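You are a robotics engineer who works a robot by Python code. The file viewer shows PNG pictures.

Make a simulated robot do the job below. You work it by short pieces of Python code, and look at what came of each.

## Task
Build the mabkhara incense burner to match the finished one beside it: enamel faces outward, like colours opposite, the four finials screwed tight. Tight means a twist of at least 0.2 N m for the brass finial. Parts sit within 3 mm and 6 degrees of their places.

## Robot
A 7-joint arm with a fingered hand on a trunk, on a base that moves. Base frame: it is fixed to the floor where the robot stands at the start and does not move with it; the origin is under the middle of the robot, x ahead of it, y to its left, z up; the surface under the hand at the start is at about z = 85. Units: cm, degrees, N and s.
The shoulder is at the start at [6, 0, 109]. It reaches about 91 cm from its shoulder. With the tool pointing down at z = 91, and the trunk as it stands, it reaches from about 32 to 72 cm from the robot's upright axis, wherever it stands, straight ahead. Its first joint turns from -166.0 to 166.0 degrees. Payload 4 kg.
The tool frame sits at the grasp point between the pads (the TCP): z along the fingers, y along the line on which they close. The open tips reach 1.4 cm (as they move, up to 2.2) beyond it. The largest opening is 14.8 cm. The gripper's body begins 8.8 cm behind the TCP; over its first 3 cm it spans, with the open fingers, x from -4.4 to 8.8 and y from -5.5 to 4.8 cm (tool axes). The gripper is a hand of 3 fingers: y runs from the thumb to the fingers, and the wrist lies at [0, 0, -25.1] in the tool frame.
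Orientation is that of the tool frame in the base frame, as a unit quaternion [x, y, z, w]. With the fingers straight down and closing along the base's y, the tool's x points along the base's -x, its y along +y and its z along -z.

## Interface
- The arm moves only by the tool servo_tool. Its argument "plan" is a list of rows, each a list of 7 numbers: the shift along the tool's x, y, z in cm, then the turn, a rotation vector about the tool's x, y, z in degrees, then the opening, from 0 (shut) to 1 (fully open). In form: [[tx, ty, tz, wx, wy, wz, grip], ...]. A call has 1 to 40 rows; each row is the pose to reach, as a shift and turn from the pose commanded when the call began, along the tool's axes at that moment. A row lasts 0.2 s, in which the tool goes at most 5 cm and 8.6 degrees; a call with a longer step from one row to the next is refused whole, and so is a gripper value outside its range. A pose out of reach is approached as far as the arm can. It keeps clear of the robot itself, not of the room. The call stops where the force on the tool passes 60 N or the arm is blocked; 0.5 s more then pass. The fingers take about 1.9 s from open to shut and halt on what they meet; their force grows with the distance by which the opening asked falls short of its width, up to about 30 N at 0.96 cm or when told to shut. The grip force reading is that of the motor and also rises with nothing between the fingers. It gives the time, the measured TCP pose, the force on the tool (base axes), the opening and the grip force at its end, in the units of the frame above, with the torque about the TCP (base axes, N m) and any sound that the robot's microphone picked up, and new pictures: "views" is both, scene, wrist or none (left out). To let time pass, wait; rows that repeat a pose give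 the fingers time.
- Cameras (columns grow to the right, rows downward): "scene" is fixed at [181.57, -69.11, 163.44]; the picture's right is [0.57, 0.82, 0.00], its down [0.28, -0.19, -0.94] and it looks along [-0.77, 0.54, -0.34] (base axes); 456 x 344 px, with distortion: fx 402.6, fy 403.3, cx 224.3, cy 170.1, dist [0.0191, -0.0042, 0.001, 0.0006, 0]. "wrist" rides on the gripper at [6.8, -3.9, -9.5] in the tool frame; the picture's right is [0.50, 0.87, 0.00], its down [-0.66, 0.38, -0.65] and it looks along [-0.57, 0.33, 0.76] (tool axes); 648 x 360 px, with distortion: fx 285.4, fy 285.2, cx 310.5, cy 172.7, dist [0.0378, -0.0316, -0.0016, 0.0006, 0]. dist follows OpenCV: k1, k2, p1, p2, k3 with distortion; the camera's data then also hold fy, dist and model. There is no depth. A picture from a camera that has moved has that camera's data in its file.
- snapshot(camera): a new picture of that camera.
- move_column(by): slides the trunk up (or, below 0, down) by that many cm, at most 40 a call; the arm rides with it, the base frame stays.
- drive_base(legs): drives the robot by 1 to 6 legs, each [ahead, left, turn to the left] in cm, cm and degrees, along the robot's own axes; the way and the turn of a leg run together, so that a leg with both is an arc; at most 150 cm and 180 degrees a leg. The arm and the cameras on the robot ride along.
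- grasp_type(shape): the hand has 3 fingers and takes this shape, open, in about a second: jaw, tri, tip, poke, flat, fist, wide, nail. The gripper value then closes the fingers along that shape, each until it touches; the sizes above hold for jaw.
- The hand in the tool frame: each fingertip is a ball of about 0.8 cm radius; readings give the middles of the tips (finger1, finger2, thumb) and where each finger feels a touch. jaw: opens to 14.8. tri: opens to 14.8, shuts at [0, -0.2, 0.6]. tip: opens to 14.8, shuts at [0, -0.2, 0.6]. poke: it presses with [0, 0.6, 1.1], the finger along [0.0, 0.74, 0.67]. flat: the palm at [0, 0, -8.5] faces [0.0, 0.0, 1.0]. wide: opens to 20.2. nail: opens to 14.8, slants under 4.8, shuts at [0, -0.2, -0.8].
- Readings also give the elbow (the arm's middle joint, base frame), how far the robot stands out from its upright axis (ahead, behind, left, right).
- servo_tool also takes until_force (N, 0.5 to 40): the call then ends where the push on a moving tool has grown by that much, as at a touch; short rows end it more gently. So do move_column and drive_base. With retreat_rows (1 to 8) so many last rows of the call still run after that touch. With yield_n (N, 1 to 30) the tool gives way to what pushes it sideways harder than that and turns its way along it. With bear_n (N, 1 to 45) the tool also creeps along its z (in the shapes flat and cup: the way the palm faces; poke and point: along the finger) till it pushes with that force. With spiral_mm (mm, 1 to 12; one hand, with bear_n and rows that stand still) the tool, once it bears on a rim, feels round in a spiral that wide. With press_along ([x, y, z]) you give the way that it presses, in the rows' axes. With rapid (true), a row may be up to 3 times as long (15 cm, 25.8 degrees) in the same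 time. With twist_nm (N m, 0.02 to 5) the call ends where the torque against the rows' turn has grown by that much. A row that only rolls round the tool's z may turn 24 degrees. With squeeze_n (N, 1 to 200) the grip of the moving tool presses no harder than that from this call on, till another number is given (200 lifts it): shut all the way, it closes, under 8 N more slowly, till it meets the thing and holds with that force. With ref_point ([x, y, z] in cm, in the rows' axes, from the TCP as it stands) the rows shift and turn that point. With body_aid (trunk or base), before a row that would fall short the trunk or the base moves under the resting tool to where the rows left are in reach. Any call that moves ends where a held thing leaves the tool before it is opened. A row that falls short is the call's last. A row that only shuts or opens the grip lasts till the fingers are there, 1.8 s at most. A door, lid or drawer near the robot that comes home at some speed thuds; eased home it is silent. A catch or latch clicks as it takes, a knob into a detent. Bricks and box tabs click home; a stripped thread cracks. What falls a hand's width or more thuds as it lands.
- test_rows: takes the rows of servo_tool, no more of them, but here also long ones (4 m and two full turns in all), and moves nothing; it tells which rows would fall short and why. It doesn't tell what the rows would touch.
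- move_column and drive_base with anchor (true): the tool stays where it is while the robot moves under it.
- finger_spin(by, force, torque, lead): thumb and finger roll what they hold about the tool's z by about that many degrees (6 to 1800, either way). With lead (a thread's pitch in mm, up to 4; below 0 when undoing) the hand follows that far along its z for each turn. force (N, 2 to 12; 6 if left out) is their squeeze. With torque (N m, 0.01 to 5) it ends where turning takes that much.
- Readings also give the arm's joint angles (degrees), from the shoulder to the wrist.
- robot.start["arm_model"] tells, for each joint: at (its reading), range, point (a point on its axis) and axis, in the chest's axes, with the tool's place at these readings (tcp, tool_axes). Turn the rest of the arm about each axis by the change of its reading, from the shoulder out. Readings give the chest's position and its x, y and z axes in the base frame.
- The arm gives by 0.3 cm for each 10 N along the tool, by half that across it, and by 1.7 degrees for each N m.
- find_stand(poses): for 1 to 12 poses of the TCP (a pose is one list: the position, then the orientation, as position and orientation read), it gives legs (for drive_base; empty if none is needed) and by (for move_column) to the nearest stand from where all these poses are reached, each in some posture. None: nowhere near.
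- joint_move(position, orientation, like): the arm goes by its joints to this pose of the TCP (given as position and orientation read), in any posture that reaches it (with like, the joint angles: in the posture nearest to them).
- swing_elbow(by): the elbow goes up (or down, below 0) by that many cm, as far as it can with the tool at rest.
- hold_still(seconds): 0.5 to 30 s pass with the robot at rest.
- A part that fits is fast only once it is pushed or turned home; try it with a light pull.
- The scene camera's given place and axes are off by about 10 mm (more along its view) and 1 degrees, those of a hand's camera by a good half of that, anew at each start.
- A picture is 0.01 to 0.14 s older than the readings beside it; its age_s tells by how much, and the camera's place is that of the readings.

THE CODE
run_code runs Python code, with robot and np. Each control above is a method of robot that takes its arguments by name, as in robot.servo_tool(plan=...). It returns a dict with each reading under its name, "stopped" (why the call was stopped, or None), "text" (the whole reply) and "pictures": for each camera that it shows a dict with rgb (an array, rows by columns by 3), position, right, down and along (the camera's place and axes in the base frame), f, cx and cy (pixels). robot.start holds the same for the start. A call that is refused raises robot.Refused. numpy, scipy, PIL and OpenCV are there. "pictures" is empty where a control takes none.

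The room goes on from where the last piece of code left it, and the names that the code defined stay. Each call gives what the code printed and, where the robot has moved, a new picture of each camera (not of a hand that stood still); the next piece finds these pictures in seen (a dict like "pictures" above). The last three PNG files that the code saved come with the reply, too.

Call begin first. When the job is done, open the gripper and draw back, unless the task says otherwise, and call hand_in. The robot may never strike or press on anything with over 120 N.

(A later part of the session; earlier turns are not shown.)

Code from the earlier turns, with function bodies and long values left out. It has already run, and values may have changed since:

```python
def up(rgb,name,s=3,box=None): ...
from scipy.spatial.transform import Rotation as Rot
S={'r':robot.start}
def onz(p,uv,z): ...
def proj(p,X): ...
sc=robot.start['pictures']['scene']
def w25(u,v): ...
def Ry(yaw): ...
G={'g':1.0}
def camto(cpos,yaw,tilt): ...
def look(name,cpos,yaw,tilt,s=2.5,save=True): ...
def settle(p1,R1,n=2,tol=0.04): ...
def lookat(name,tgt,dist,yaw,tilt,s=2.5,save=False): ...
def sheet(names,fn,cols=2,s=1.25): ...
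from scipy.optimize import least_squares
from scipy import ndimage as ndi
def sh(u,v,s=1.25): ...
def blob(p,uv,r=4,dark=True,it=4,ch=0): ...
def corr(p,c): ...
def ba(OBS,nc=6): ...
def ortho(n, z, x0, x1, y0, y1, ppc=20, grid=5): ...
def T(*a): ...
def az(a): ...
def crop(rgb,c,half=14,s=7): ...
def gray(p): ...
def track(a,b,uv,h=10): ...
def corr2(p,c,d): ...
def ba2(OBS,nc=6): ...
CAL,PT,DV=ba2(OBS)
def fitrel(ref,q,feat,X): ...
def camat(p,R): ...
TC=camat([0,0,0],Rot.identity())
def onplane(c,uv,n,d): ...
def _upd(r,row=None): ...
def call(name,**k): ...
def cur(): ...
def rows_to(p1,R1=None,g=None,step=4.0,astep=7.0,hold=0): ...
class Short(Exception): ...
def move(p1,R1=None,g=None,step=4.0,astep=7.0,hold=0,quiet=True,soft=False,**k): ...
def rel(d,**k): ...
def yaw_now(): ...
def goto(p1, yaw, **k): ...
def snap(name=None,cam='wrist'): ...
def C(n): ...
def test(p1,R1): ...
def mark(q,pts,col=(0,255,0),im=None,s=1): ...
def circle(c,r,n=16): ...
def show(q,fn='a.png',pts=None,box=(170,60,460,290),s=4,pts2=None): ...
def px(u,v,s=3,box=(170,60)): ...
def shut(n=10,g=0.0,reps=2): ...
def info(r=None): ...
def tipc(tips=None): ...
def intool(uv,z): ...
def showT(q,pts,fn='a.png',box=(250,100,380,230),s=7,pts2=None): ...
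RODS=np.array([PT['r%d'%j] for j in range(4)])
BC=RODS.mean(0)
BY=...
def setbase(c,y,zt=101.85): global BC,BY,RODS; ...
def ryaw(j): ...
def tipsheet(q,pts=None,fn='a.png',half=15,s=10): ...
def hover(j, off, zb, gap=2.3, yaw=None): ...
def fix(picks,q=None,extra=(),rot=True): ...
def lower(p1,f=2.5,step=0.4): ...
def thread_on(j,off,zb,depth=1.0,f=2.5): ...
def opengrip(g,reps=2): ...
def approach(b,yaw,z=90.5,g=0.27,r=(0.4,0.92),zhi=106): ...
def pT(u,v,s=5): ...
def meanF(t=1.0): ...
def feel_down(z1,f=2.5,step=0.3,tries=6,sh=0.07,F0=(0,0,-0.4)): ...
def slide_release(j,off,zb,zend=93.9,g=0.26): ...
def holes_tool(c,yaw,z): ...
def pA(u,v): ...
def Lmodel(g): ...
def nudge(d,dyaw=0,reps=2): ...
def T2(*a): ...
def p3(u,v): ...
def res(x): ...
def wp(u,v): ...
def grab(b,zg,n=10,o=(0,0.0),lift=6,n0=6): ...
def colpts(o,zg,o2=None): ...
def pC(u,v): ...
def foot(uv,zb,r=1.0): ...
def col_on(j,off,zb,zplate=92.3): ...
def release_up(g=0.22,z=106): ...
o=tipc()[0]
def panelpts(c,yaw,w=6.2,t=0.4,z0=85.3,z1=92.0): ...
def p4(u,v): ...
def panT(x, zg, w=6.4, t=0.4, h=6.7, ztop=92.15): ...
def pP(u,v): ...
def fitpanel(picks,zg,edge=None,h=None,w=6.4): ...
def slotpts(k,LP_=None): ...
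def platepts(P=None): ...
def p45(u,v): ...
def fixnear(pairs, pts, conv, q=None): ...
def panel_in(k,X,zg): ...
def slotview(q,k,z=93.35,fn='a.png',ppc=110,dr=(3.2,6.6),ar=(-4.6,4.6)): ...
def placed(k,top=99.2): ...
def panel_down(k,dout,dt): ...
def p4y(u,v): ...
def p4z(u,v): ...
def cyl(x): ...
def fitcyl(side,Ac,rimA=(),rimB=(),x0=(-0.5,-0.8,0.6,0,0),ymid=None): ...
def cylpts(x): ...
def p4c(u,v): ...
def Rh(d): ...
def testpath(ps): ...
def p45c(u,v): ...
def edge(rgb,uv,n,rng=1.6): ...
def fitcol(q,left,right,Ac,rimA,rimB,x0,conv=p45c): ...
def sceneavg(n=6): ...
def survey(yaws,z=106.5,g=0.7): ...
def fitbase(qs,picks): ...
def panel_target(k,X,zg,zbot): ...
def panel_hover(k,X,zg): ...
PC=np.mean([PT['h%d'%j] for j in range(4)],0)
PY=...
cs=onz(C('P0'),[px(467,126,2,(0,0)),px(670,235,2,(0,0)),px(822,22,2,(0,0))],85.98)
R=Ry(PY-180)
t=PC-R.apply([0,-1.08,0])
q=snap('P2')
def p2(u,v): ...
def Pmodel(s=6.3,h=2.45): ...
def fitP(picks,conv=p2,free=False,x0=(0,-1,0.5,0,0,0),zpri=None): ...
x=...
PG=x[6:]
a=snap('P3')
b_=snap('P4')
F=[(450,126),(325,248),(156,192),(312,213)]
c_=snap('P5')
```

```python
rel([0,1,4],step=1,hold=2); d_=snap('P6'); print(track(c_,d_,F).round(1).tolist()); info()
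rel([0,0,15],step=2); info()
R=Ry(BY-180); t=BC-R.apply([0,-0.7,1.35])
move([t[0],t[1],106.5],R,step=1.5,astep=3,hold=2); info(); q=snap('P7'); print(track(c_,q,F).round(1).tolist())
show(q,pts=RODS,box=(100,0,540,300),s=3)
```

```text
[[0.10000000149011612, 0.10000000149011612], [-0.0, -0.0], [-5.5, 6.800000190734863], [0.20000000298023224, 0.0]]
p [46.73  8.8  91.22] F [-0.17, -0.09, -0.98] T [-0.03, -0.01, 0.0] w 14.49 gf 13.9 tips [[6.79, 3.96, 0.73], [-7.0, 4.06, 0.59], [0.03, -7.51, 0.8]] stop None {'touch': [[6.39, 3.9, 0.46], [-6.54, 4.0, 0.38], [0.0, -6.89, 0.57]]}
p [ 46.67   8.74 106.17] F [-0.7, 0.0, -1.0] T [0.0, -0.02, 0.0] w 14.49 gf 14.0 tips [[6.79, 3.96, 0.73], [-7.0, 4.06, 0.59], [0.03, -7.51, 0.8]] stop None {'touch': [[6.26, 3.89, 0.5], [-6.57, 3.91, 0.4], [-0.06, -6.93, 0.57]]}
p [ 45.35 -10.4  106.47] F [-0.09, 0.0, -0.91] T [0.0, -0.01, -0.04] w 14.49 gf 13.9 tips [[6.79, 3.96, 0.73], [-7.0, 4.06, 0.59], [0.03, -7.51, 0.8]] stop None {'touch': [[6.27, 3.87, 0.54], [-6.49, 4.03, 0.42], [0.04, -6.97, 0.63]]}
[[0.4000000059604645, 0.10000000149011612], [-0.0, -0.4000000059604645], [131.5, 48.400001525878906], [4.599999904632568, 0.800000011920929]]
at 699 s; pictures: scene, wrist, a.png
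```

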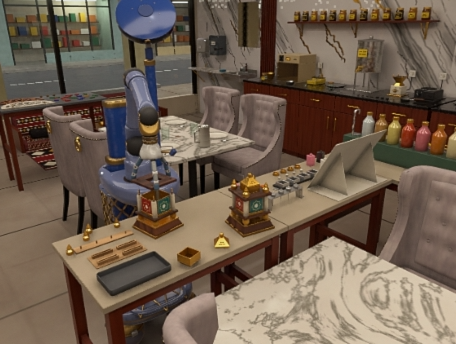

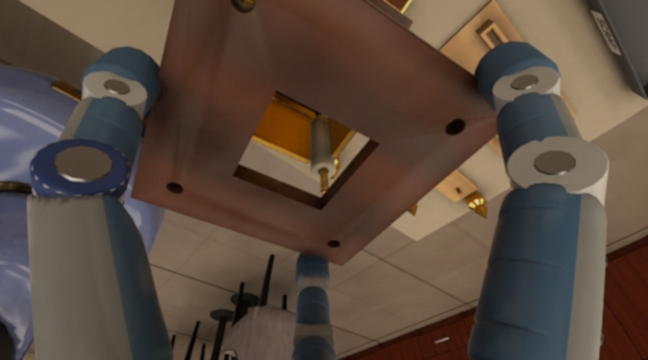

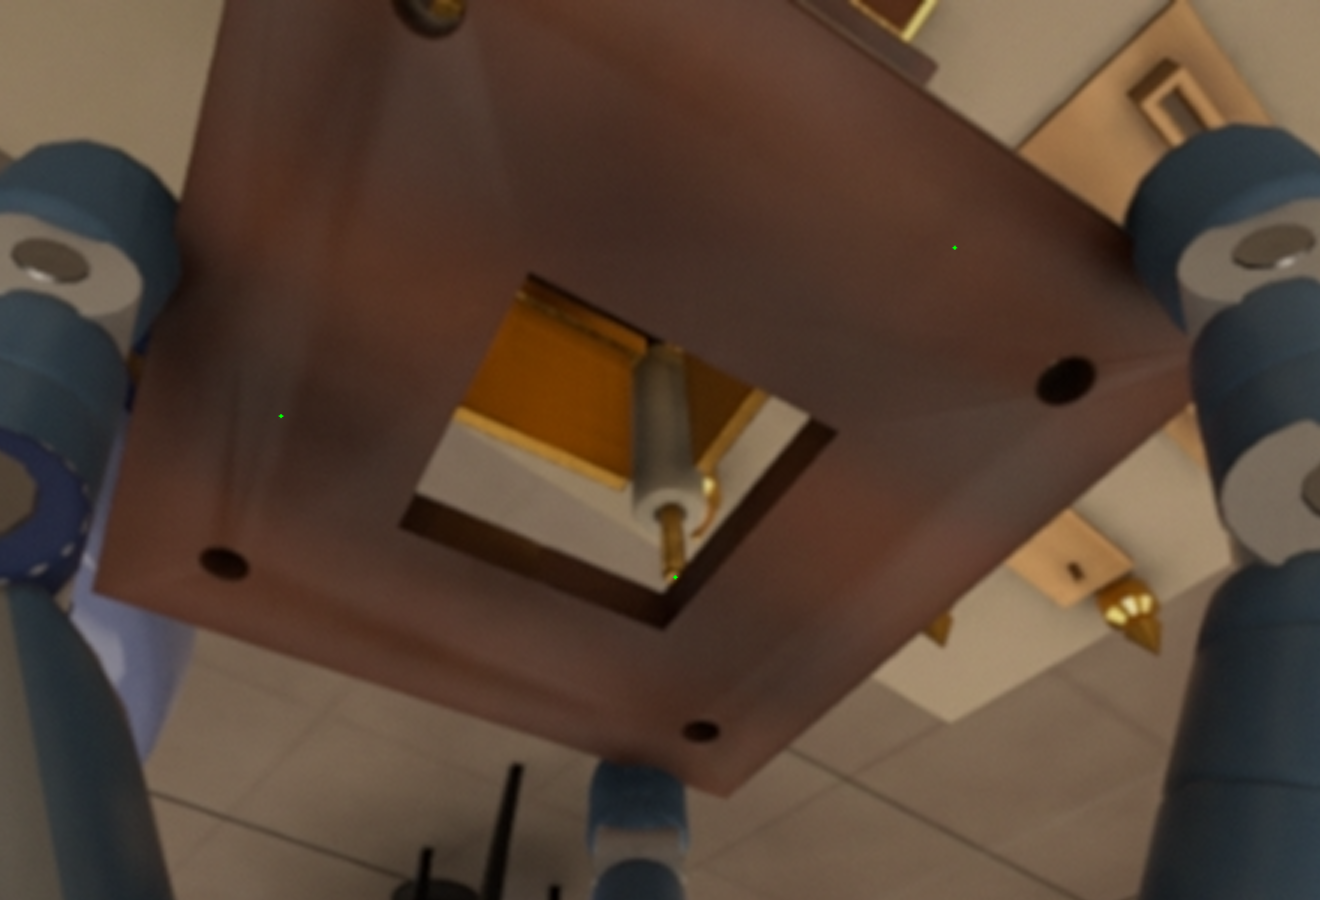

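```python
XP=fitP({0:(1066,380),1:(700,732),2:(224,563),3:(432,3),5:(728,798),6:(95,591),8:(838,431),9:(665,631),10:(397,525),11:(528,272)},conv=p3)
Rp=Rot.from_rotvec(XP[3:6],degrees=True); R=Ry(BY-180)*Rp.inv(); Poff=XP[:3]+Rp.apply([0,0,1.0])
tgt=BC-R.apply(Poff); print(tgt)
move(tgt+[0,0,2.2],R,hold=1); snap(); move(tgt+[0,0,1.4],R,hold=1); snap(); move(tgt+[0,0,0.7],None,hold=2); snap()
print((cur()[0]-tgt).round(2),(cur()[1]*R.inv()).as_rotvec(degrees=True).round(2))
F0=meanF(1.5); print(F0,S['r']['torque'])
move(tgt+[0,0,0.4],None,hold=1)
r=move(tgt-[0,0,0.5],None,step=0.12,until_force=2.2); info(); print(meanF(1.5)-F0,S['r']['torque'],(cur()[0]-tgt).round(2))
q=snap('hv'); show(q,pts=RODS,box=(100,0,540,300),s=3)
```

```text
P [-0.06 -0.46  0.56 -0.83 -0.07 -0.25] sd [0.01 0.01 0.01 0.12 0.12 0.06] rms 2.23
[ 45.23013912 -10.10596288 103.43953534]
[-0.04  0.03  0.68] [0.16 0.12 0.02]
[-0.16 -0.01 -1.17] [-0.01, 0.0, -0.01]
p [ 45.28 -10.12 102.98] F [-0.1, -0.2, -0.3] T [-0.02, 0.0, 0.01] w 14.49 gf 13.7 tips [[6.79, 3.96, 0.73], [-7.0, 4.06, 0.59], [0.03, -7.51, 0.8]] stop None {'touch': [[6.35, 3.92, 0.53], [-6.49, 3.96, 0.39], [0.0, -6.89, 0.61]]}
[0.08 0.41 0.13] [0.02, 0.02, 0.02] [ 0.05 -0.02 -0.46]
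at 708 s; pictures: scene, wrist, a.png
```

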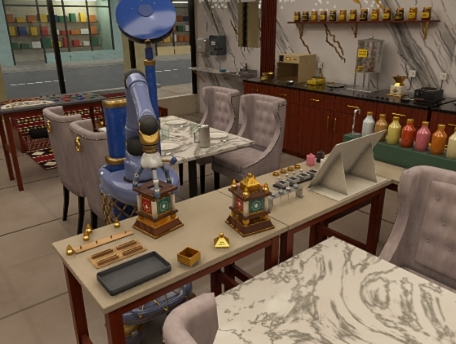

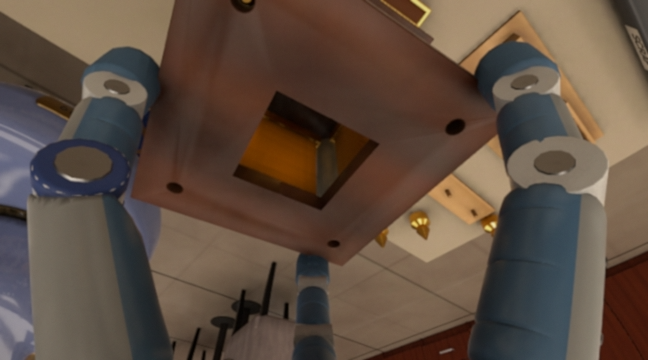

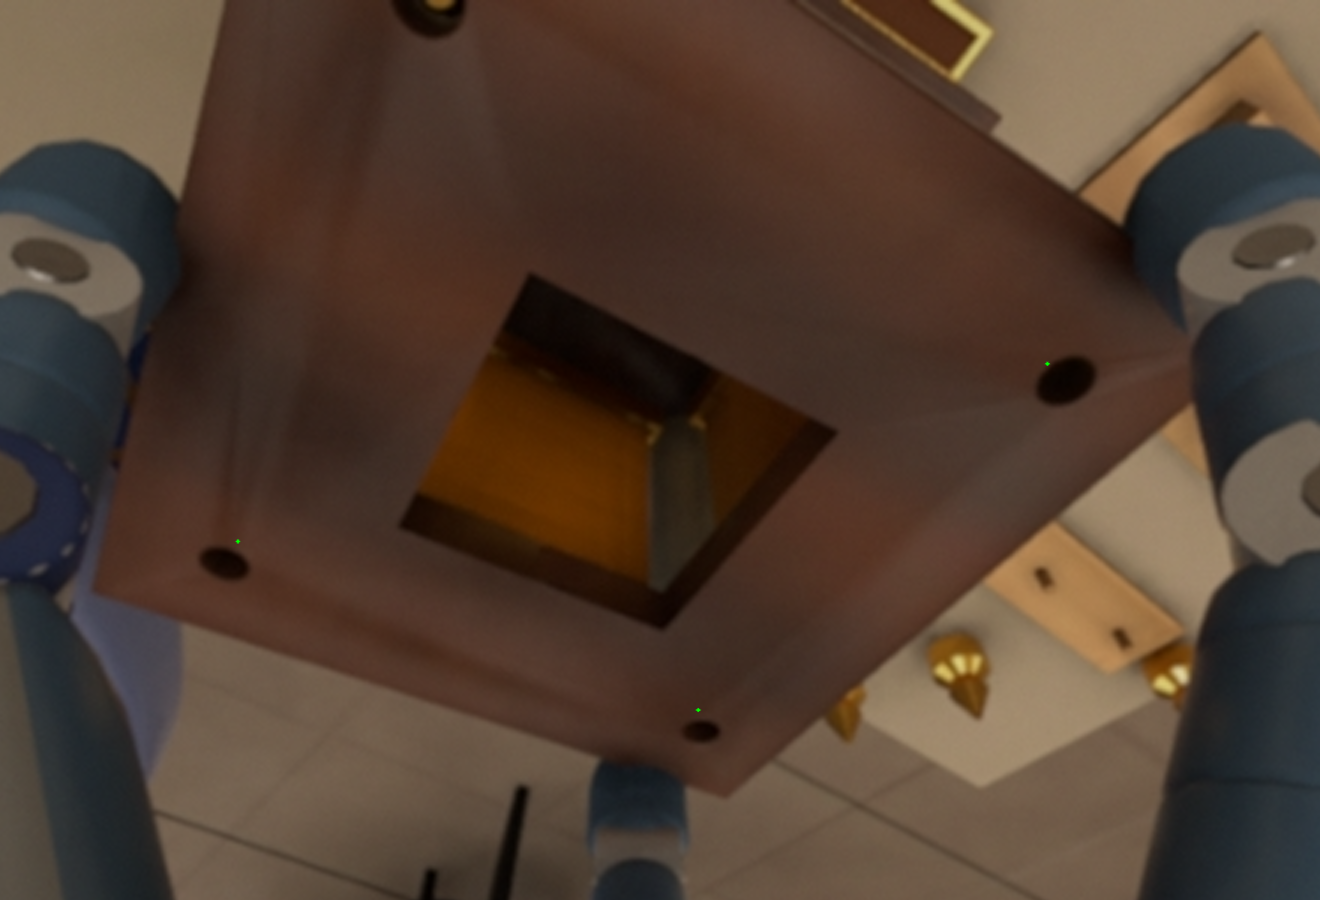

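```python
ok=feel_down(tgt[2]-3.0,3.0,0.2,tries=4,F0=F0); print(ok,'plate bottom',cur()[0][2]-Poff[2],S['r']['torque'])
q=snap('hv'); show(q,pts=RODS,box=(100,0,540,300),s=2.5)
```

```text
stop z [ 45.34 -10.2  101.14] F [ 0.38 -0.1   1.46]
False plate bottom 99.57881706507423 [-0.1, 0.03, 0.0]
at 712 s; pictures: scene, wrist, a.png
```

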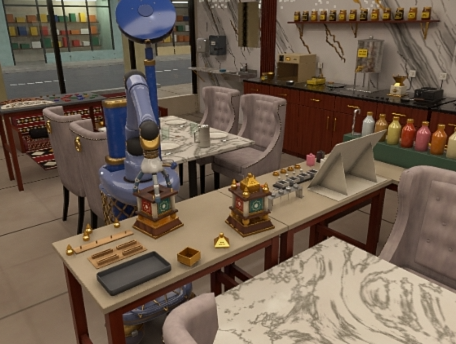

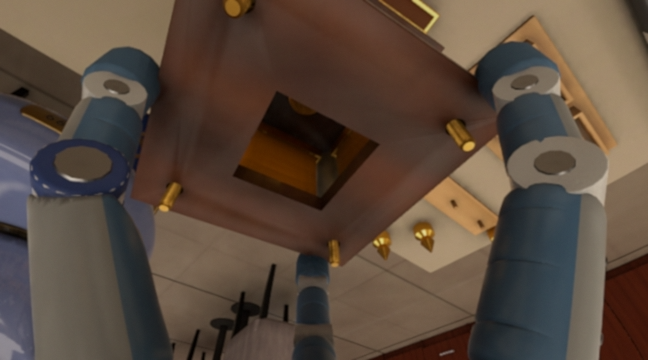

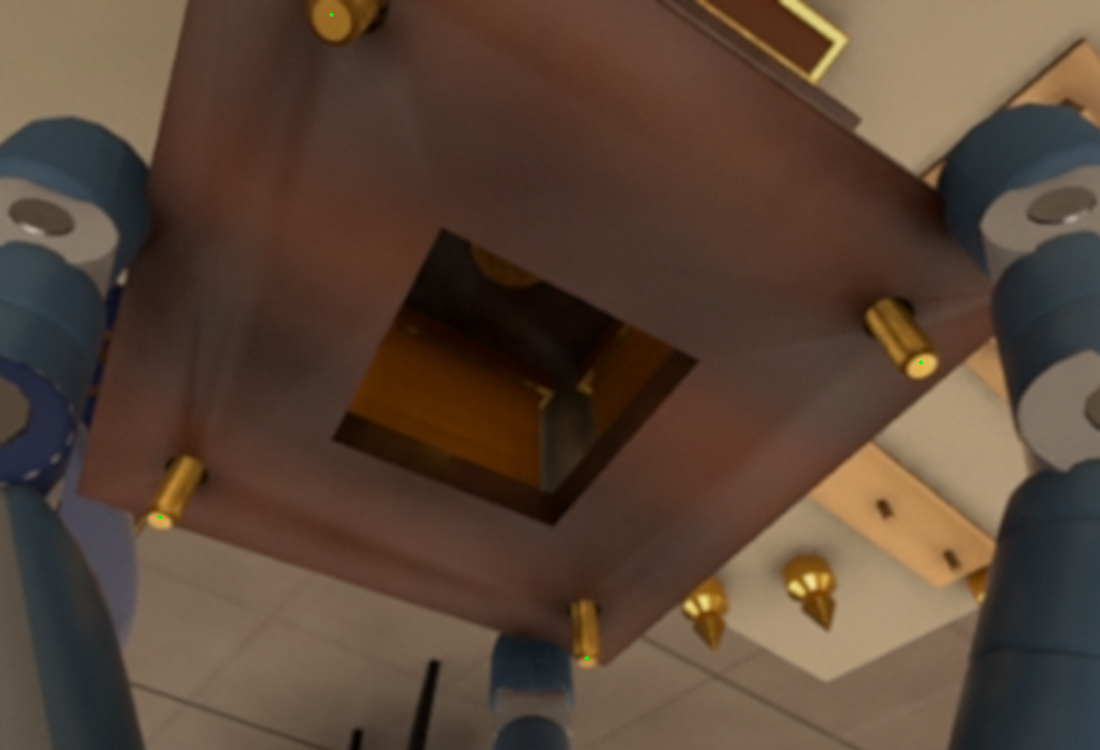

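```python
a=snap(); opengrip(0.85,3); info(); b_=snap(); print(track(a,b_,[(277,92),(378,144),(322,210),(233,176)]).round(1).tolist())
r=rel([0,0,6],step=1,until_force=4); assert not r['stopped']
c=C('thr'); rt=onz(c,[px(597,560,6,(510,130))],101.85)[0]; print(rt)
dcam=(c['position']-rt); dcam[2]=0; dcam/=np.linalg.norm(dcam); side=np.cross([0,0,1],dcam)
zs=np.arange(100.1,101.7,0.01); g_=c['rgb'].astype(float).mean(2)
for ang in(-30,0,30):
    P=rt+0.25*(np.cos(np.radians(ang))*dcam+np.sin(np.radians(ang))*side); P=np.c_[np.tile(P[:2],(len(zs),1)),zs]
    U=proj(c,P); v=ndi.map_coordinates(g_,[U[:,1],U[:,0]],order=3); v-=ndi.gaussian_filter1d(v,10)
    ps=np.arange(0.05,0.3,0.002); sp=[abs((v*np.hanning(len(v))*np.exp(2j*np.pi*zs/p)).sum()) for p in ps]; print('pitch',ps[np.argmax(sp)].round(3))
call('grasp_type',shape='tip'); G['g']=1
FIN={'D':np.array([35.39,-23.59,89.1]),'B':np.array([38.52,-37.17,89.1]),'C':np.array([33.44,-34.48,89.1]),'A':np.array([45.36,-45.5,89.1])}
def finpts(f): return np.r_[[f],circle([f[0],f[1],85],1.2),circle([f[0],f[1],86.6],1.2)]
def finapp(f,yaw,z=92):
    c=cur()[0]
    if c[2]<108: move([c[0],c[1],109],None)
    goto([f[0],f[1],109],yaw,g=0.28); move([f[0],f[1],z+3],Ry(yaw)); move([f[0],f[1],z],Ry(yaw),hold=2,step=1.5)
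    q=snap('g0'); show(q,pts=finpts(f),box=(250,60,380,190),s=6); info(); print(S['r']['joint angles'])
finapp(FIN['D'],25)
```

```text
p [ 45.26 -10.18 101.11] F [0.08, -0.11, -0.14] T [0.01, -0.02, -0.02] w 17.12 gf 0.0 tips [[8.12, 4.66, -0.08], [-8.13, 4.77, -0.23], [-0.02, -9.37, -0.13]] stop None {}
[[0.10000000149011612, 0.4000000059604645], [-0.699999988079071, 0.30000001192092896], [-0.10000000149011612, -0.20000000298023224], [0.4000000059604645, -0.4000000059604645]]
[ 39.43308092  -6.30471183 101.85      ]
pitch 0.102
pitch 0.098
pitch 0.1
p [ 35.49 -23.57  91.9 ] F [0.2, 0.52, 0.17] T [0.03, -0.03, 0.03] w 4.17 gf 0.1 tips [[2.51, 1.4, 0.62], [-2.52, 1.51, 0.58], [0.03, -2.86, 0.59]] stop None {}
[36.5, 19.4, -2.2, 121.5, 1.0, 39.3, -154.5]
at 727 s; pictures: scene, wrist, a.png
```

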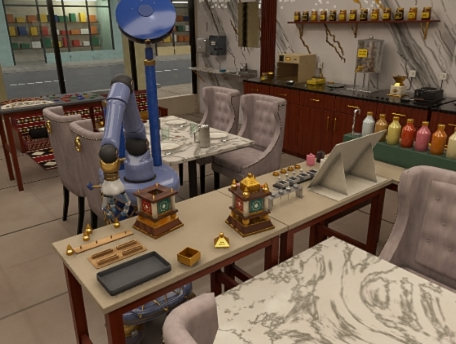

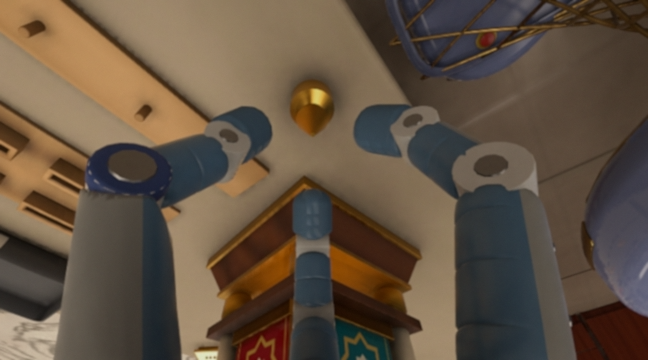

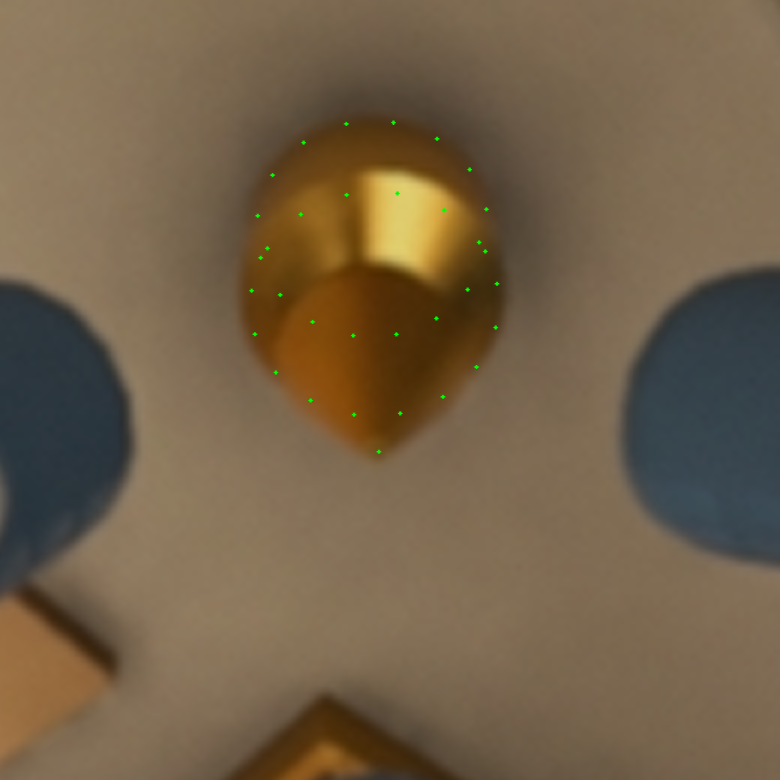

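```python
def p6(u,v): return px(u,v,6,(250,60))
def finloc(u,v):
    e=onz(C('g0'),[p6(u,v)],85.0)[0]; d=C('g0')['position']-e; d[2]=0; return e-d/np.linalg.norm(d)*1.3
b=finloc(371,114); print(b,onz(C('g0'),[p6(378,456)],89.15))
zg=grab(b,86.58,n=10,lift=6); print(tipc())
o=tipc()[0]
def finT(o,zg): return np.r_[[[o[0],o[1],zg-89.2]],circle([o[0],o[1],zg-85],1.3,24),circle([o[0],o[1],zg-86.35],1.3,24)]
q=hover(0,o,zg-85.0,gap=3.0)
showT(q,finT(o,zg),'b.png',box=(260,100,370,240),s=6)
```

```text
[ 35.38498373 -23.54380932  85.        ] [[ 35.40277688 -23.57960048  89.15      ]]
p [ 35.43 -23.53  86.61] F [-0.5, -0.1, 1.3] T [-0.01, 0.02, 0.03] w 4.16 gf 0.1 tips [[2.51, 1.4, 0.62], [-2.52, 1.51, 0.58], [0.03, -2.86, 0.59]] stop stopped in row 5: the force on the tool changed by as much as was asked; the commanded pose now lies on the row's line, as far along as the tool got {'touch': [None, [-2.41, 1.28, 1.52], [-0.22, -3.1, 1.54]]}
Traceback (most recent call last):
  File "code93", line 6, in <module>
    zg=grab(b,86.58,n=10,lift=6); print(tipc())
  File "code44", line 6, in grab
    if r['stopped']: info(); raise Short('touch')
                             ^^^^^^^^^^^^^^^^^^^^
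Short: touch
at 730 s; pictures: scene, wrist
```

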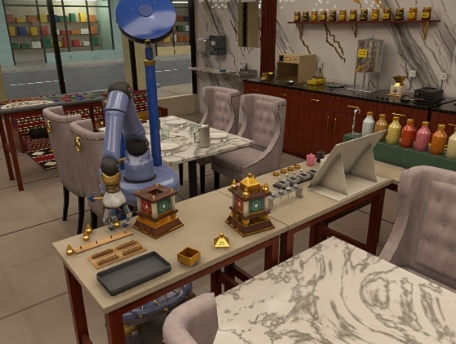

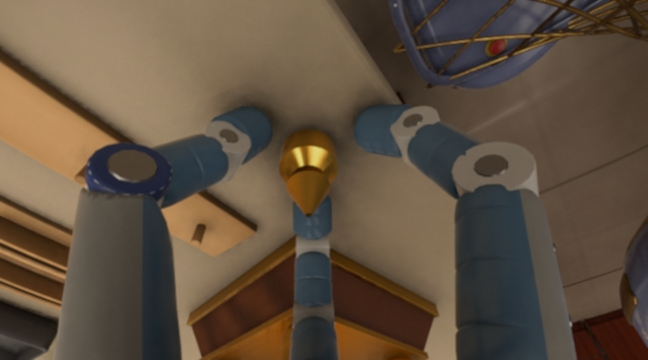

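```python
ap=intool((308.3,214.5),86.6-89.2); print(ap)
call('servo_tool',plan=[[float(ap[0]),float(ap[1]),-0.15,0,0,0,G['g']]]*2)
shut(6,reps=4); shut(10,reps=4); zg=cur()[0][2]; info(); snap('h0')
rel([0,0,3],step=1); rel([0,0,3],hold=2); info()
o=tipc()[0]; print(o,zg)
def finT(o,zg): return np.r_[[[o[0],o[1],zg-89.2]],circle([o[0],o[1],zg-85.05],1.3,24),circle([o[0],o[1],zg-86.4],1.3,24)]
q=hover(0,o,zg-85.05,gap=3.0)
showT(q,finT(o,zg),'b.png',box=(260,100,370,240),s=6)
```

```text
[-0.0092116  -0.19688093 -2.6       ]
p [ 35.5  -23.71  86.76] F [0.01, 0.31, 0.11] T [0.02, 0.02, 0.04] w 2.07 gf 6.8 tips [[1.54, 0.88, 0.5], [-1.64, 1.02, 0.63], [-0.02, -1.62, 0.61]] stop None {'touch': [[1.25, 0.61, 0.66], [-1.05, 0.72, 0.64], [-0.04, -1.07, 0.58]]}
p [ 35.44 -23.71  92.8 ] F [-0.44, 0.54, 0.02] T [0.01, 0.02, -0.01] w 2.17 gf 9.5 tips [[1.54, 0.88, 0.5], [-1.66, 0.95, 0.56], [-0.04, -1.69, 0.56]] stop None {'touch': [[1.18, 0.61, 0.45], [-1.2, 0.68, 0.42], [0.01, -1.08, 0.51]]}
[-0.07774314  0.10388489] 86.75905475907004
p [ 41.58 -15.47 106.61] F [0.25, 0.1, -1.3] T [-0.01, -0.03, 0.0] w 2.16 gf 9.8 tips [[1.54, 0.88, 0.5], [-1.66, 0.95, 0.56], [-0.04, -1.69, 0.56]] stop None {'touch': [[1.11, 0.5, 0.48], [-1.18, 0.71, 0.53], [-0.06, -1.2, 0.57]]}
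at 739 s; pictures: scene, wrist, a.png, b.png
```

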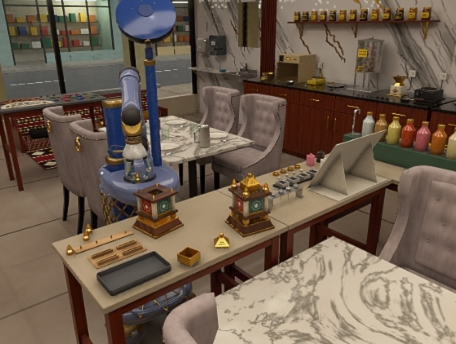

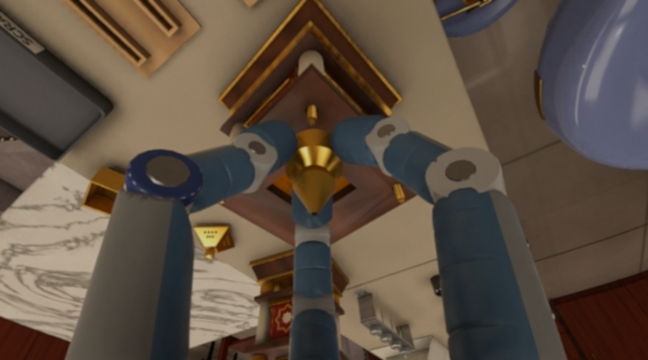

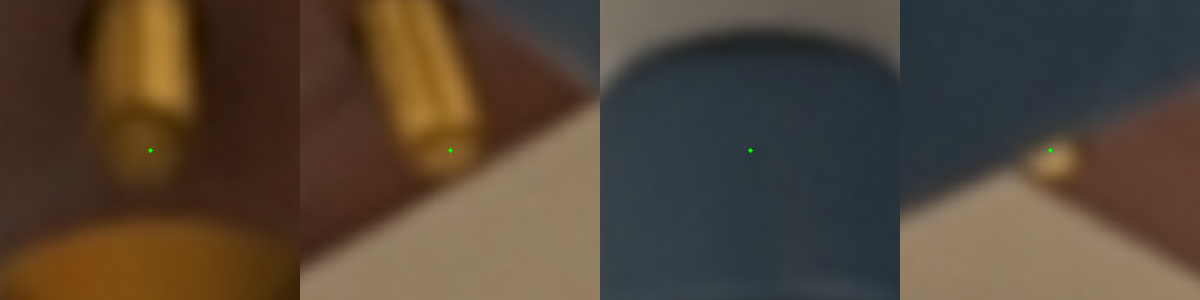

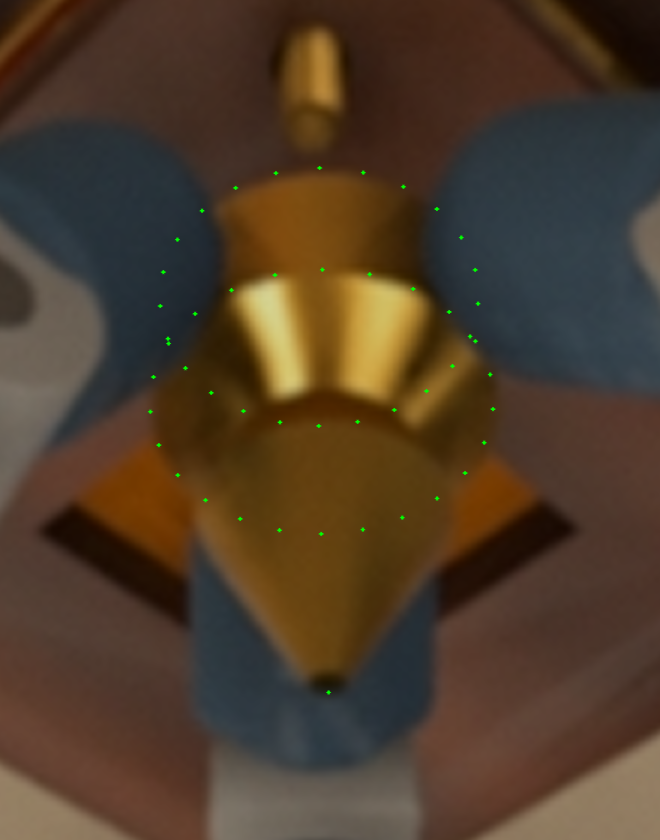

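```python
fix({0:(143,151),1:(443,156),3:(1050,161)})
off=np.array([-0.08,0.12]); zb=zg-85.05
def fin_down(j,off,zb):
    p,R=cur(); tgt=RODS[j]-R.apply([off[0],off[1],zb])
    move(tgt+[0,0,0.6],None,step=0.8,hold=1); F0=meanF(1.5); print('F0',F0)
    ok=feel_down(tgt[2]-1.4,2.5,0.12,tries=4,F0=F0,sh=0.05); print('rod depth in finial',RODS[j][2]-(cur()[0][2]-zb),ok); return F0
F0=fin_down(0,off,zb); print(S['r']['text'])
q=snap('f0'); showT(q,finT(off,zg),'b.png',box=(260,100,370,240),s=5)
```

```text
fix [-0.05 -0.01 -0.01 -0.02  0.03 -0.04] res [ 0.1  0.6  0.2 -0.2 -0.4 -0.5]
F0 [ 0.13  0.3  -0.86]
  stop z [ 41.85 -15.42 102.65] F [0.15 0.28 1.73]
rod depth in finial 0.9439406339937904 False
t: 746.7
position: [41.85, -15.42, 102.65]
orientation: [-0.248, 0.969, -0.001, -0.001]
contact_force: [-0.1, 0.6, 0.7]
mean force: [0.28, 0.58, 0.87]
torque: [0.0, -0.01, -0.07]
grip_width: 2.16
grip_force: 9.6
shape: tip
fingertips: [[1.54, 0.88, 0.5], [-1.64, 0.93, 0.5], [-0.04, -1.69, 0.56]]
touch: [[1.2, 0.58, 0.39], [-1.21, 0.69, 0.48], [0.05, -1.19, 0.57]]
joint angles: [28.0, 10.2, 5.3, 111.6, -1.3, 58.3, -140.8]
elbow: [14.45, -4.18, 141.67]
trunk travel left (down, up): [-52.7, 6.3]
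robot x, y, heading: [-0.24, -0.27, 0.2]
stands out: [47.0, 28.5, 30.8, 26.1]
chest position: [0.01, 0.14, 109.21]
chest axes: [[1.0, 0.0, 0.0], [0.0, 1.0, -0.0001], [0.0, 0.0001, 1.0]]
at 747 s; pictures: scene, wrist, b.png
```

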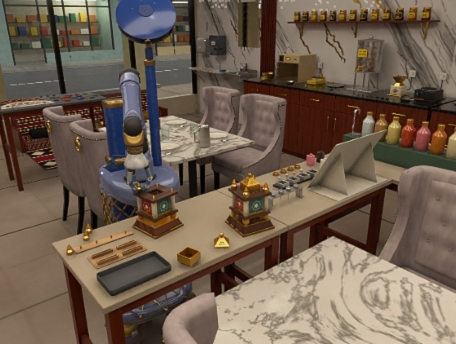

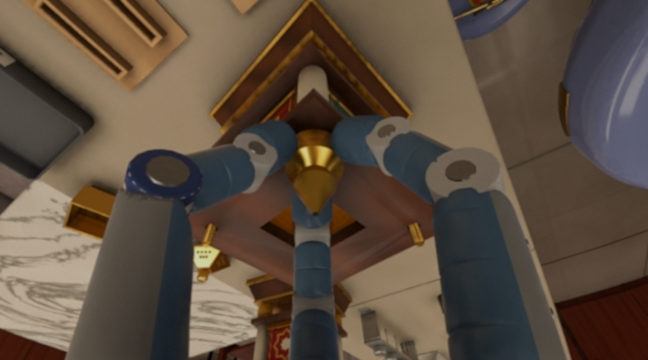

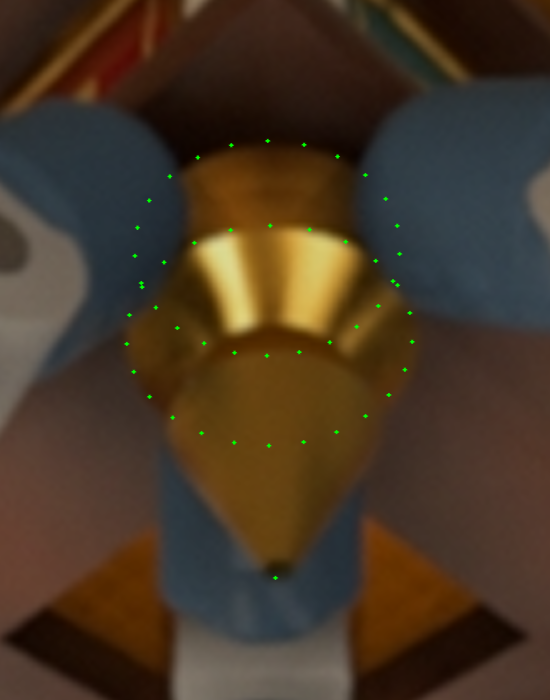

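```python
r=call('finger_spin',by=360,lead=1.0,torque=0.1,force=6); print(r['text'])
q=snap('f1'); showT(q,finT(off,zg),'b.png',box=(260,100,370,240),s=5)
```

```text
t: 765.6
position: [41.66, -15.22, 102.52]
orientation: [0.969, 0.247, -0.002, 0.003]
contact_force: [-0.1, 0.2, -0.6]
mean force: [-0.4, -0.06, -0.33]
torque: [-0.05, -0.02, 0.0]
grip_width: 2.93
grip_force: 0.1
shape: tip
fingertips: [[1.95, 1.15, 0.6], [-1.98, 1.14, 0.64], [-0.01, -2.34, 0.51]]
joint angles: [10.4, 10.4, -13.9, 111.9, 2.4, 58.0, 36.2]
elbow: [15.27, -2.64, 141.5]
trunk travel left (down, up): [-52.7, 6.3]
robot x, y, heading: [-0.24, -0.27, 0.2]
stands out: [48.3, 28.5, 30.8, 26.1]
chest position: [0.01, 0.13, 109.21]
chest axes: [[1.0, 0.0, 0.0], [0.0, 1.0, 0.0], [0.0, 0.0, 1.0]]
fingers rolled: 360.0
strokes: 3
at 766 s; pictures: scene, wrist, b.png
```

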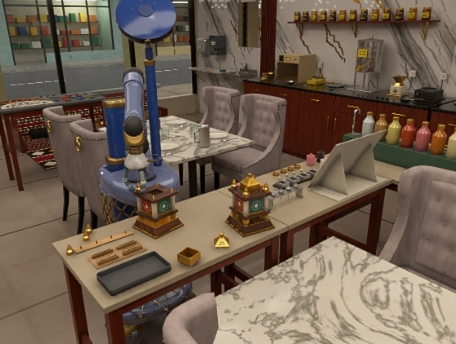

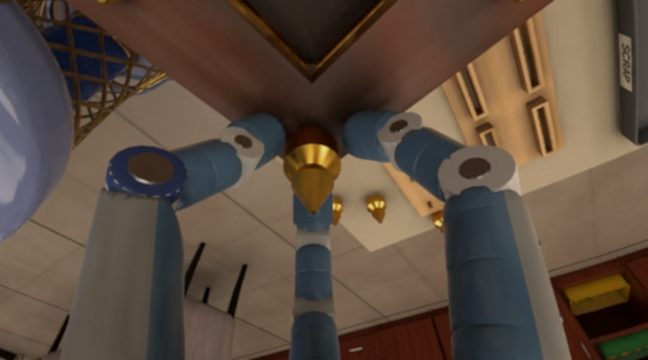

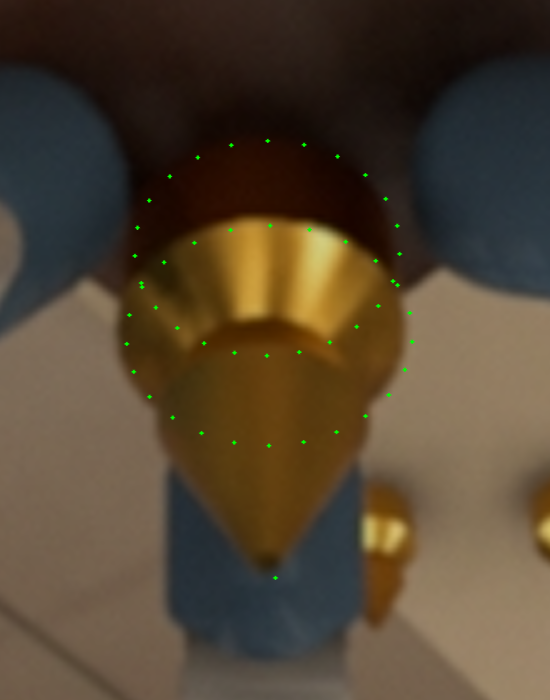

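```python
r=call('finger_spin',by=1440,lead=1.0,torque=0.1,force=6); print(r['text']); print(yaw_now())
q=snap('f2'); showT(q,finT(off,zg),'b.png',box=(260,100,370,240),s=5)
```

```text
t: 840.7
position: [41.76, -15.36, 102.08]
orientation: [-0.694, 0.72, 0.004, 0.0]
contact_force: [0.1, 0.1, 1.4]
mean force: [-0.02, 0.17, 0.81]
torque: [-0.04, -0.03, -0.02]
grip_width: 4.95
grip_force: 0.1
shape: tip
fingertips: [[2.73, 1.62, 0.59], [-2.9, 1.6, 0.65], [-0.05, -3.27, 0.57]]
touch: [-, -, [0.08, -3.56, 1.45]]
joint angles: [-3.1, 12.0, -29.7, 112.0, 7.1, 58.1, 152.2]
elbow: [16.46, -1.56, 141.34]
trunk travel left (down, up): [-52.7, 6.3]
robot x, y, heading: [-0.24, -0.27, 0.2]
stands out: [49.0, 28.5, 30.8, 26.1]
chest position: [0.01, 0.14, 109.21]
chest axes: [[1.0, 0.0, 0.0], [0.0, 1.0, -0.0001], [0.0, 0.0001, 1.0]]
fingers rolled: 1200.0
strokes: 8
87.89409512949344
at 841 s; pictures: scene, wrist, b.png
```

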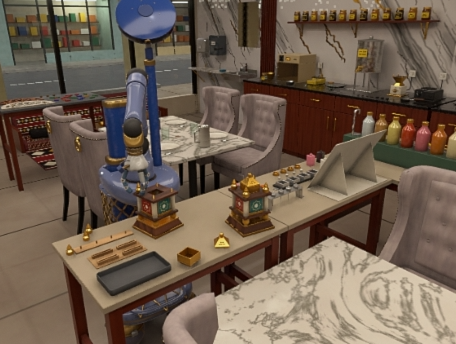

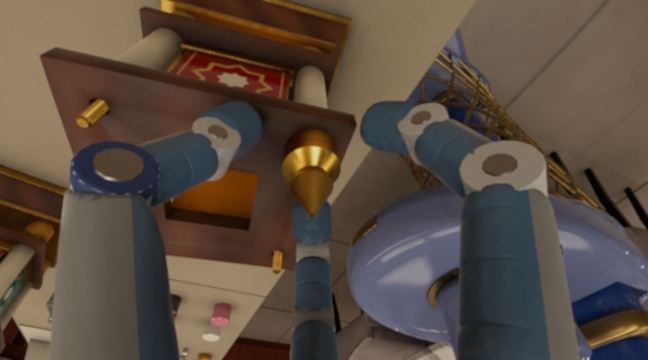

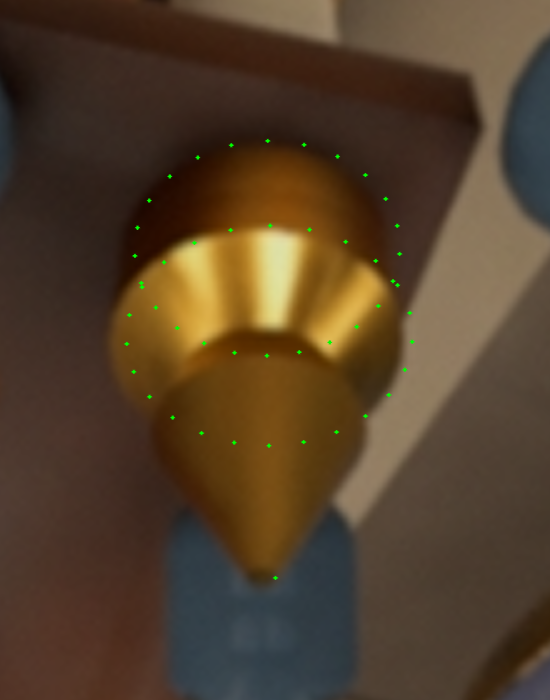

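```python
print({k:v for k,v in r.items() if k not in('text','pictures')}.keys())
p,R=cur(); axis=p+R.apply([-0.16,0.04,0]); print(axis,RODS[0])
def rewind(axis,z,j7=-120,g=0.3):
    G['g']=g
    p,R=cur(); move([p[0],p[1],z],None,hold=1)
    a=j7-S['r']['joint angles'][6]; y0=yaw_now(); n=int(np.ceil(abs(a)/140))
    for i in range(1,n+1): move([axis[0],axis[1],z],Ry(y0-a*i/n),astep=8)
    move([axis[0],axis[1],z],Ry(y0-a),hold=2)
def turn(deg,tw,per=4,lead=0.1,hold=0):
    n=int(np.ceil(abs(deg)/per)); R0_=cur()[1]
    rows=[[0,0,float(lead*deg*(i+1)/n/360),0,0,float(deg*(i+1)/n),G['g']] for i in range(n)]
    r=call('servo_tool',plan=rows+[rows[-1]]*hold,twist_nm=tw)
    d=np.degrees((R0_.inv()*cur()[1]).as_rotvec()[2]); print('turned',round(d,1),'T',r['torque'],'F',r['contact_force'],'gf',r['grip_force'],'J7',r['joint angles'][6],'|',r['stopped'],[ (k,v) for k,v in r.items() if k in('sound','sounds','heard')])
    return r
axis=(axis+RODS[0])/2
rewind(axis,102.35); q=snap('f3'); showT(q,finT([0,0],zg+0.08),'b.png',box=(260,100,370,240),s=5); info()
shut(6,reps=4); shut(12,reps=4); info(); print(meanF(1),S['r']['torque'])
r=turn(120,0.1,per=4); print(r['text'])
```

```text
dict_keys(['stopped', 't', 'position', 'orientation', 'contact_force', 'mean force', 'torque', 'grip_width', 'grip_force', 'shape', 'fingertips', 'touch', 'joint angles', 'elbow', 'trunk travel left (down, up)', 'robot x, y, heading', 'stands out', 'chest position', 'chest axes', 'fingers rolled', 'strokes'])
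[ 41.66536068 -15.13387015 102.09424961] [ 41.65762434 -15.20771427 101.88488587]
p [ 41.67 -15.24 102.43] F [-0.08, 0.09, 0.27] T [-0.01, 0.01, 0.02] w 4.4 gf 0.0 tips [[2.73, 1.53, 0.52], [-2.7, 1.43, 0.59], [-0.02, -3.01, 0.56]] stop None {}
p [ 41.72 -15.32 102.45] F [-0.4, -1.84, 0.1] T [-0.05, 0.03, 0.08] w 2.1 gf 11.6 tips [[1.59, 0.78, 0.58], [-1.6, 0.99, 0.5], [0.01, -1.79, 0.66]] stop None {'touch': [[1.09, 0.74, 0.6], [-1.21, 0.61, 0.6], [0.01, -1.25, 0.65]]}
[-0.51 -1.96  0.29] [0.01, 0.02, 0.02]
turned 60.3 T [0.04, 0.03, 0.11] F [-0.6, 0.4, 1.1] gf 11.9 J7 -54.3 | stopped in row 17: the torque grew by the amount asked; the commanded pose is now the measured one []
t: 859.4
position: [41.55, -15.11, 102.28]
orientation: [0.5, 0.866, 0.0, 0.0]
contact_force: [-0.6, 0.4, 1.1]
torque: [0.04, 0.03, 0.11]
grip_width: 2.15
grip_force: 11.9
shape: tip
fingertips: [[1.53, 1.0, 0.41], [-1.66, 0.91, 0.48], [0.05, -1.69, 0.67]]
touch: [[1.03, 0.71, 0.51], [-1.23, 0.65, 0.49], [-0.1, -1.21, 0.63]]
joint angles: [18.0, 10.1, -5.7, 112.4, 1.2, 57.7, -54.3]
elbow: [14.96, -3.35, 141.75]
joints allow a turn about the tool's z of: [230.0, -120.0]
trunk travel left (down, up): [-52.7, 6.3]
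robot x, y, heading: [-0.24, -0.27, 0.2]
stands out: [47.4, 28.5, 30.8, 26.1]
chest position: [0.01, 0.14, 109.21]
chest axes: [[1.0, -0.0001, 0.0], [0.0001, 1.0, -0.0001], [0.0, 0.0001, 1.0]]
stopped in row 17: the torque grew by the amount asked; the commanded pose is now the measured one
at 859 s; pictures: scene, wrist, b.png
```

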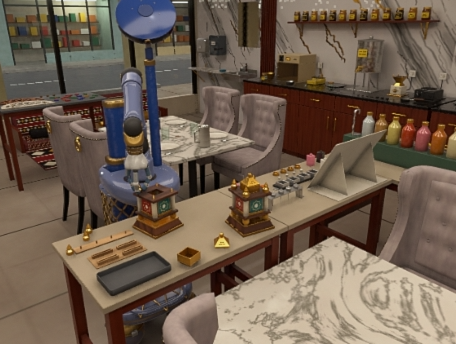

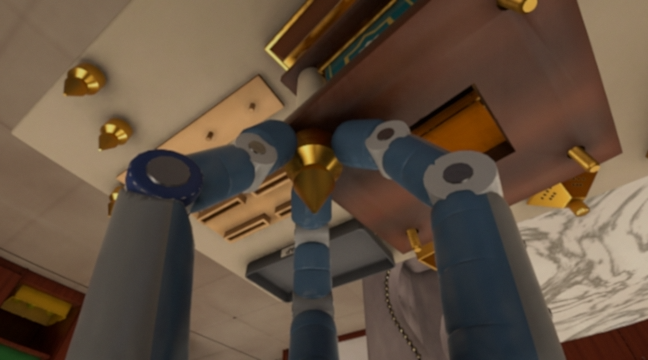

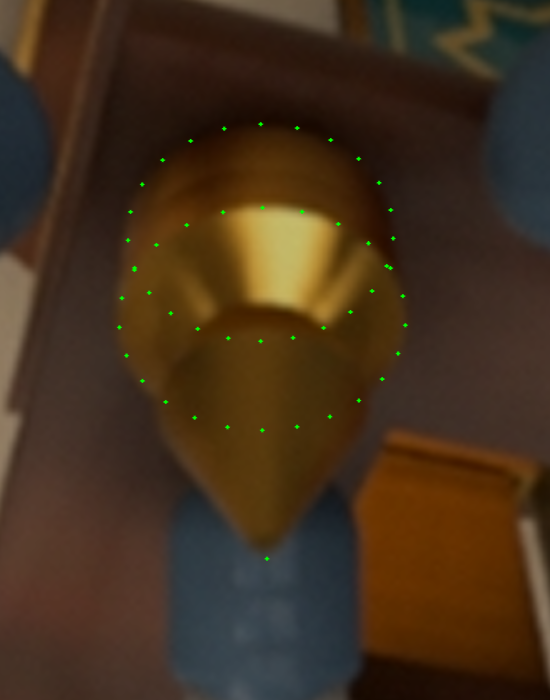

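```python
def meanT(n=6):
    Ts=[];Fs=[]
    for i in range(n):
        r=call('servo_tool',plan=[[0,0,0,0,0,0,G['g']]]); Ts.append(r['torque']); Fs.append(r['contact_force'])
    return np.mean(Ts,0),np.mean(Fs,0),np.std(Ts,0)[2]
shut(20,reps=4); info(); print(meanT())
y0=yaw_now()
for i in range(10):
    r=call('servo_tool',plan=[[0,0,0,0,0,1.5,0],[0,0,0,0,0,3,0],[0,0,0,0,0,3,0]])
    Tm_,Fm,sd=meanT(5); print(round(y0-yaw_now(),1),Tm_.round(3),Fm.round(1),round(sd,3),r['fingertips'],[k for k in r if 'ound' in k or 'hear' in k])
    if Tm_[2]>0.255: break
q=snap('f4'); show(q,pts=RODS,box=(0,0,648,360),s=1.5)
```

```text
p [ 41.56 -15.11 102.27] F [0.03, 0.41, 0.23] T [0.03, 0.0, 0.04] w 2.16 gf 20.4 tips [[1.38, 1.0, 0.41], [-1.57, 0.98, 0.54], [-0.03, -1.75, 0.55]] stop None {'touch': [[1.06, 0.71, 0.54], [-1.21, 0.69, 0.58], [0.05, -1.13, 0.5]]}
(array([0.00833333, 0.02333333, 0.03166667]), array([ 0.6       , -0.26666667,  0.26666667]), np.float64(0.01950783318453271))
2.6 [0.016 0.008 0.048] [ 2.5  0.9 -0.3] 0.012 [[1.5, 0.97, 0.6], [-1.54, 1.04, 0.48], [-0.05, -1.61, 0.41]] []
5.7 [0.022 0.02  0.122] [0.7 0.6 0.3] 0.016 [[1.58, 0.75, 0.46], [-1.6, 1.03, 0.49], [0.02, -1.57, 0.47]] []
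8.6 [0.028 0.    0.176] [0.8 3.  0.1] 0.026 [[1.58, 0.85, 0.53], [-1.6, 1.03, 0.49], [0.0, -1.67, 0.51]] []
11.8 [0.006 0.004 0.172] [ 2.2 -1.2  0.1] 0.015 [[1.51, 0.82, 0.51], [-1.53, 0.88, 0.5], [-0.03, -1.57, 0.6]] []
14.5 [-0.004 -0.008  0.194] [3.5 0.1 0.1] 0.026 [[1.51, 0.82, 0.51], [-1.53, 0.88, 0.5], [-0.08, -1.58, 0.54]] []
17.6 [ 0.004 -0.004  0.21 ] [ 1.4  1.9 -0.2] 0.011 [[1.51, 0.82, 0.51], [-1.53, 0.88, 0.5], [0.07, -1.57, 0.59]] []
20.5 [ 0.    -0.004  0.196] [4.  0.6 0.5] 0.017 [[1.51, 0.82, 0.51], [-1.53, 0.88, 0.5], [-0.04, -1.55, 0.53]] []
23.4 [0.008 0.03  0.192] [ 2.5  1.5 -0.2] 0.027 [[1.51, 0.82, 0.51], [-1.53, 0.88, 0.5], [0.0, -1.73, 0.61]] []
26.6 [0.002 0.022 0.208] [ 3.8  0.4 -0. ] 0.018 [[1.51, 0.82, 0.51], [-1.59, 0.93, 0.55], [-0.04, -1.6, 0.56]] []
29.5 [0.01  0.012 0.224] [3.6 0.9 0.3] 0.016 [[1.51, 0.82, 0.51], [-1.59, 0.93, 0.55], [-0.04, -1.6, 0.56]] []
at 886 s; pictures: scene, wrist, a.png
```

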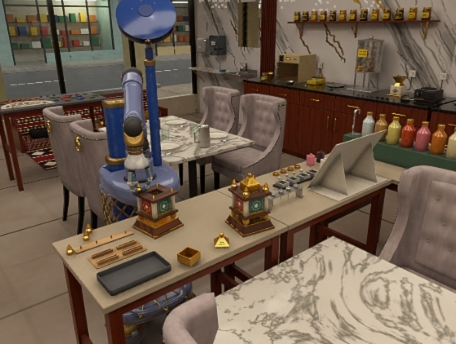

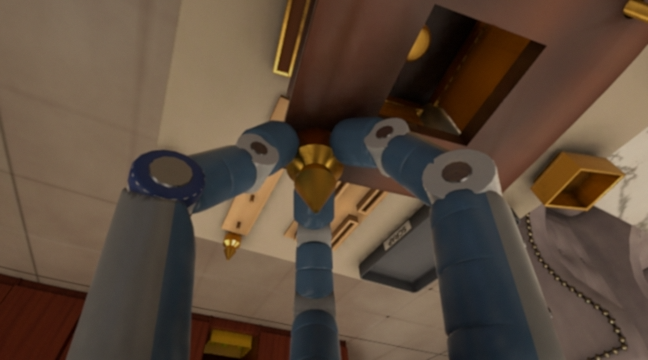

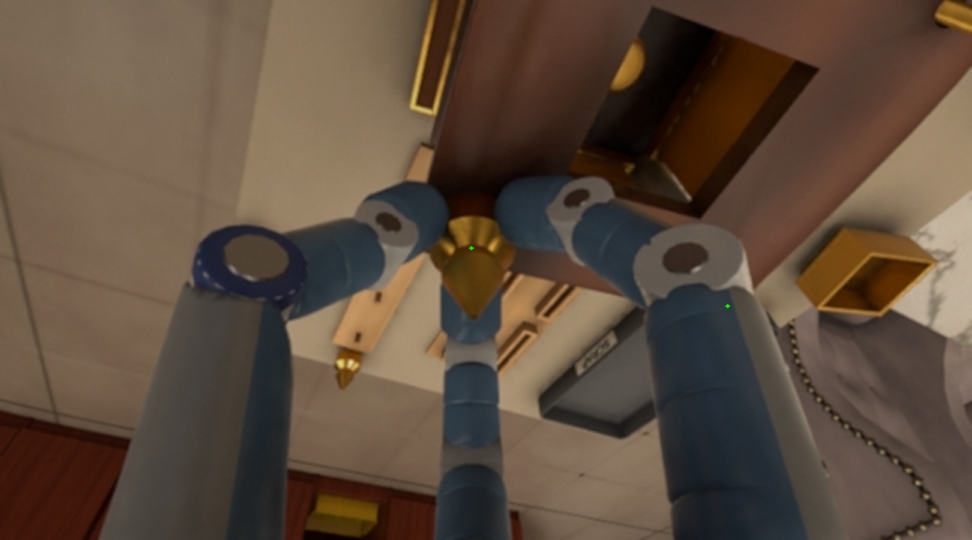

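```python
def p15(u,v): return px(u,v,1.5,(0,0))
P_=onz(C('f4'),[p15(653,7),p15(819,68),p15(700,217)],100.55); print(P_.round(2))
for a,b in((0,1),(1,2)): d=P_[b]-P_[a]; print(np.degrees(np.arctan2(d[1],d[0]))%90,np.linalg.norm(d))
print((P_[0]+P_[2])/2,BC,BY)
sa=snap(cam='scene')['rgb']; up(np.hstack([sc['rgb'][180:240,125:190],sa[180:240,125:190]]),'a.png',10)
```

```text
[[ 42.24  -7.8  100.55]
 [ 46.93  -6.66 100.55]
 [ 48.04 -11.34 100.55]]
13.65742047701854 4.828741531445123
13.299842634529384 4.811950736791272
[ 45.1361712   -9.57316525 100.55      ] [ 45.06101773  -9.66362611 101.88488587] 13.45515435999238
at 886 s; pictures: a.png
```

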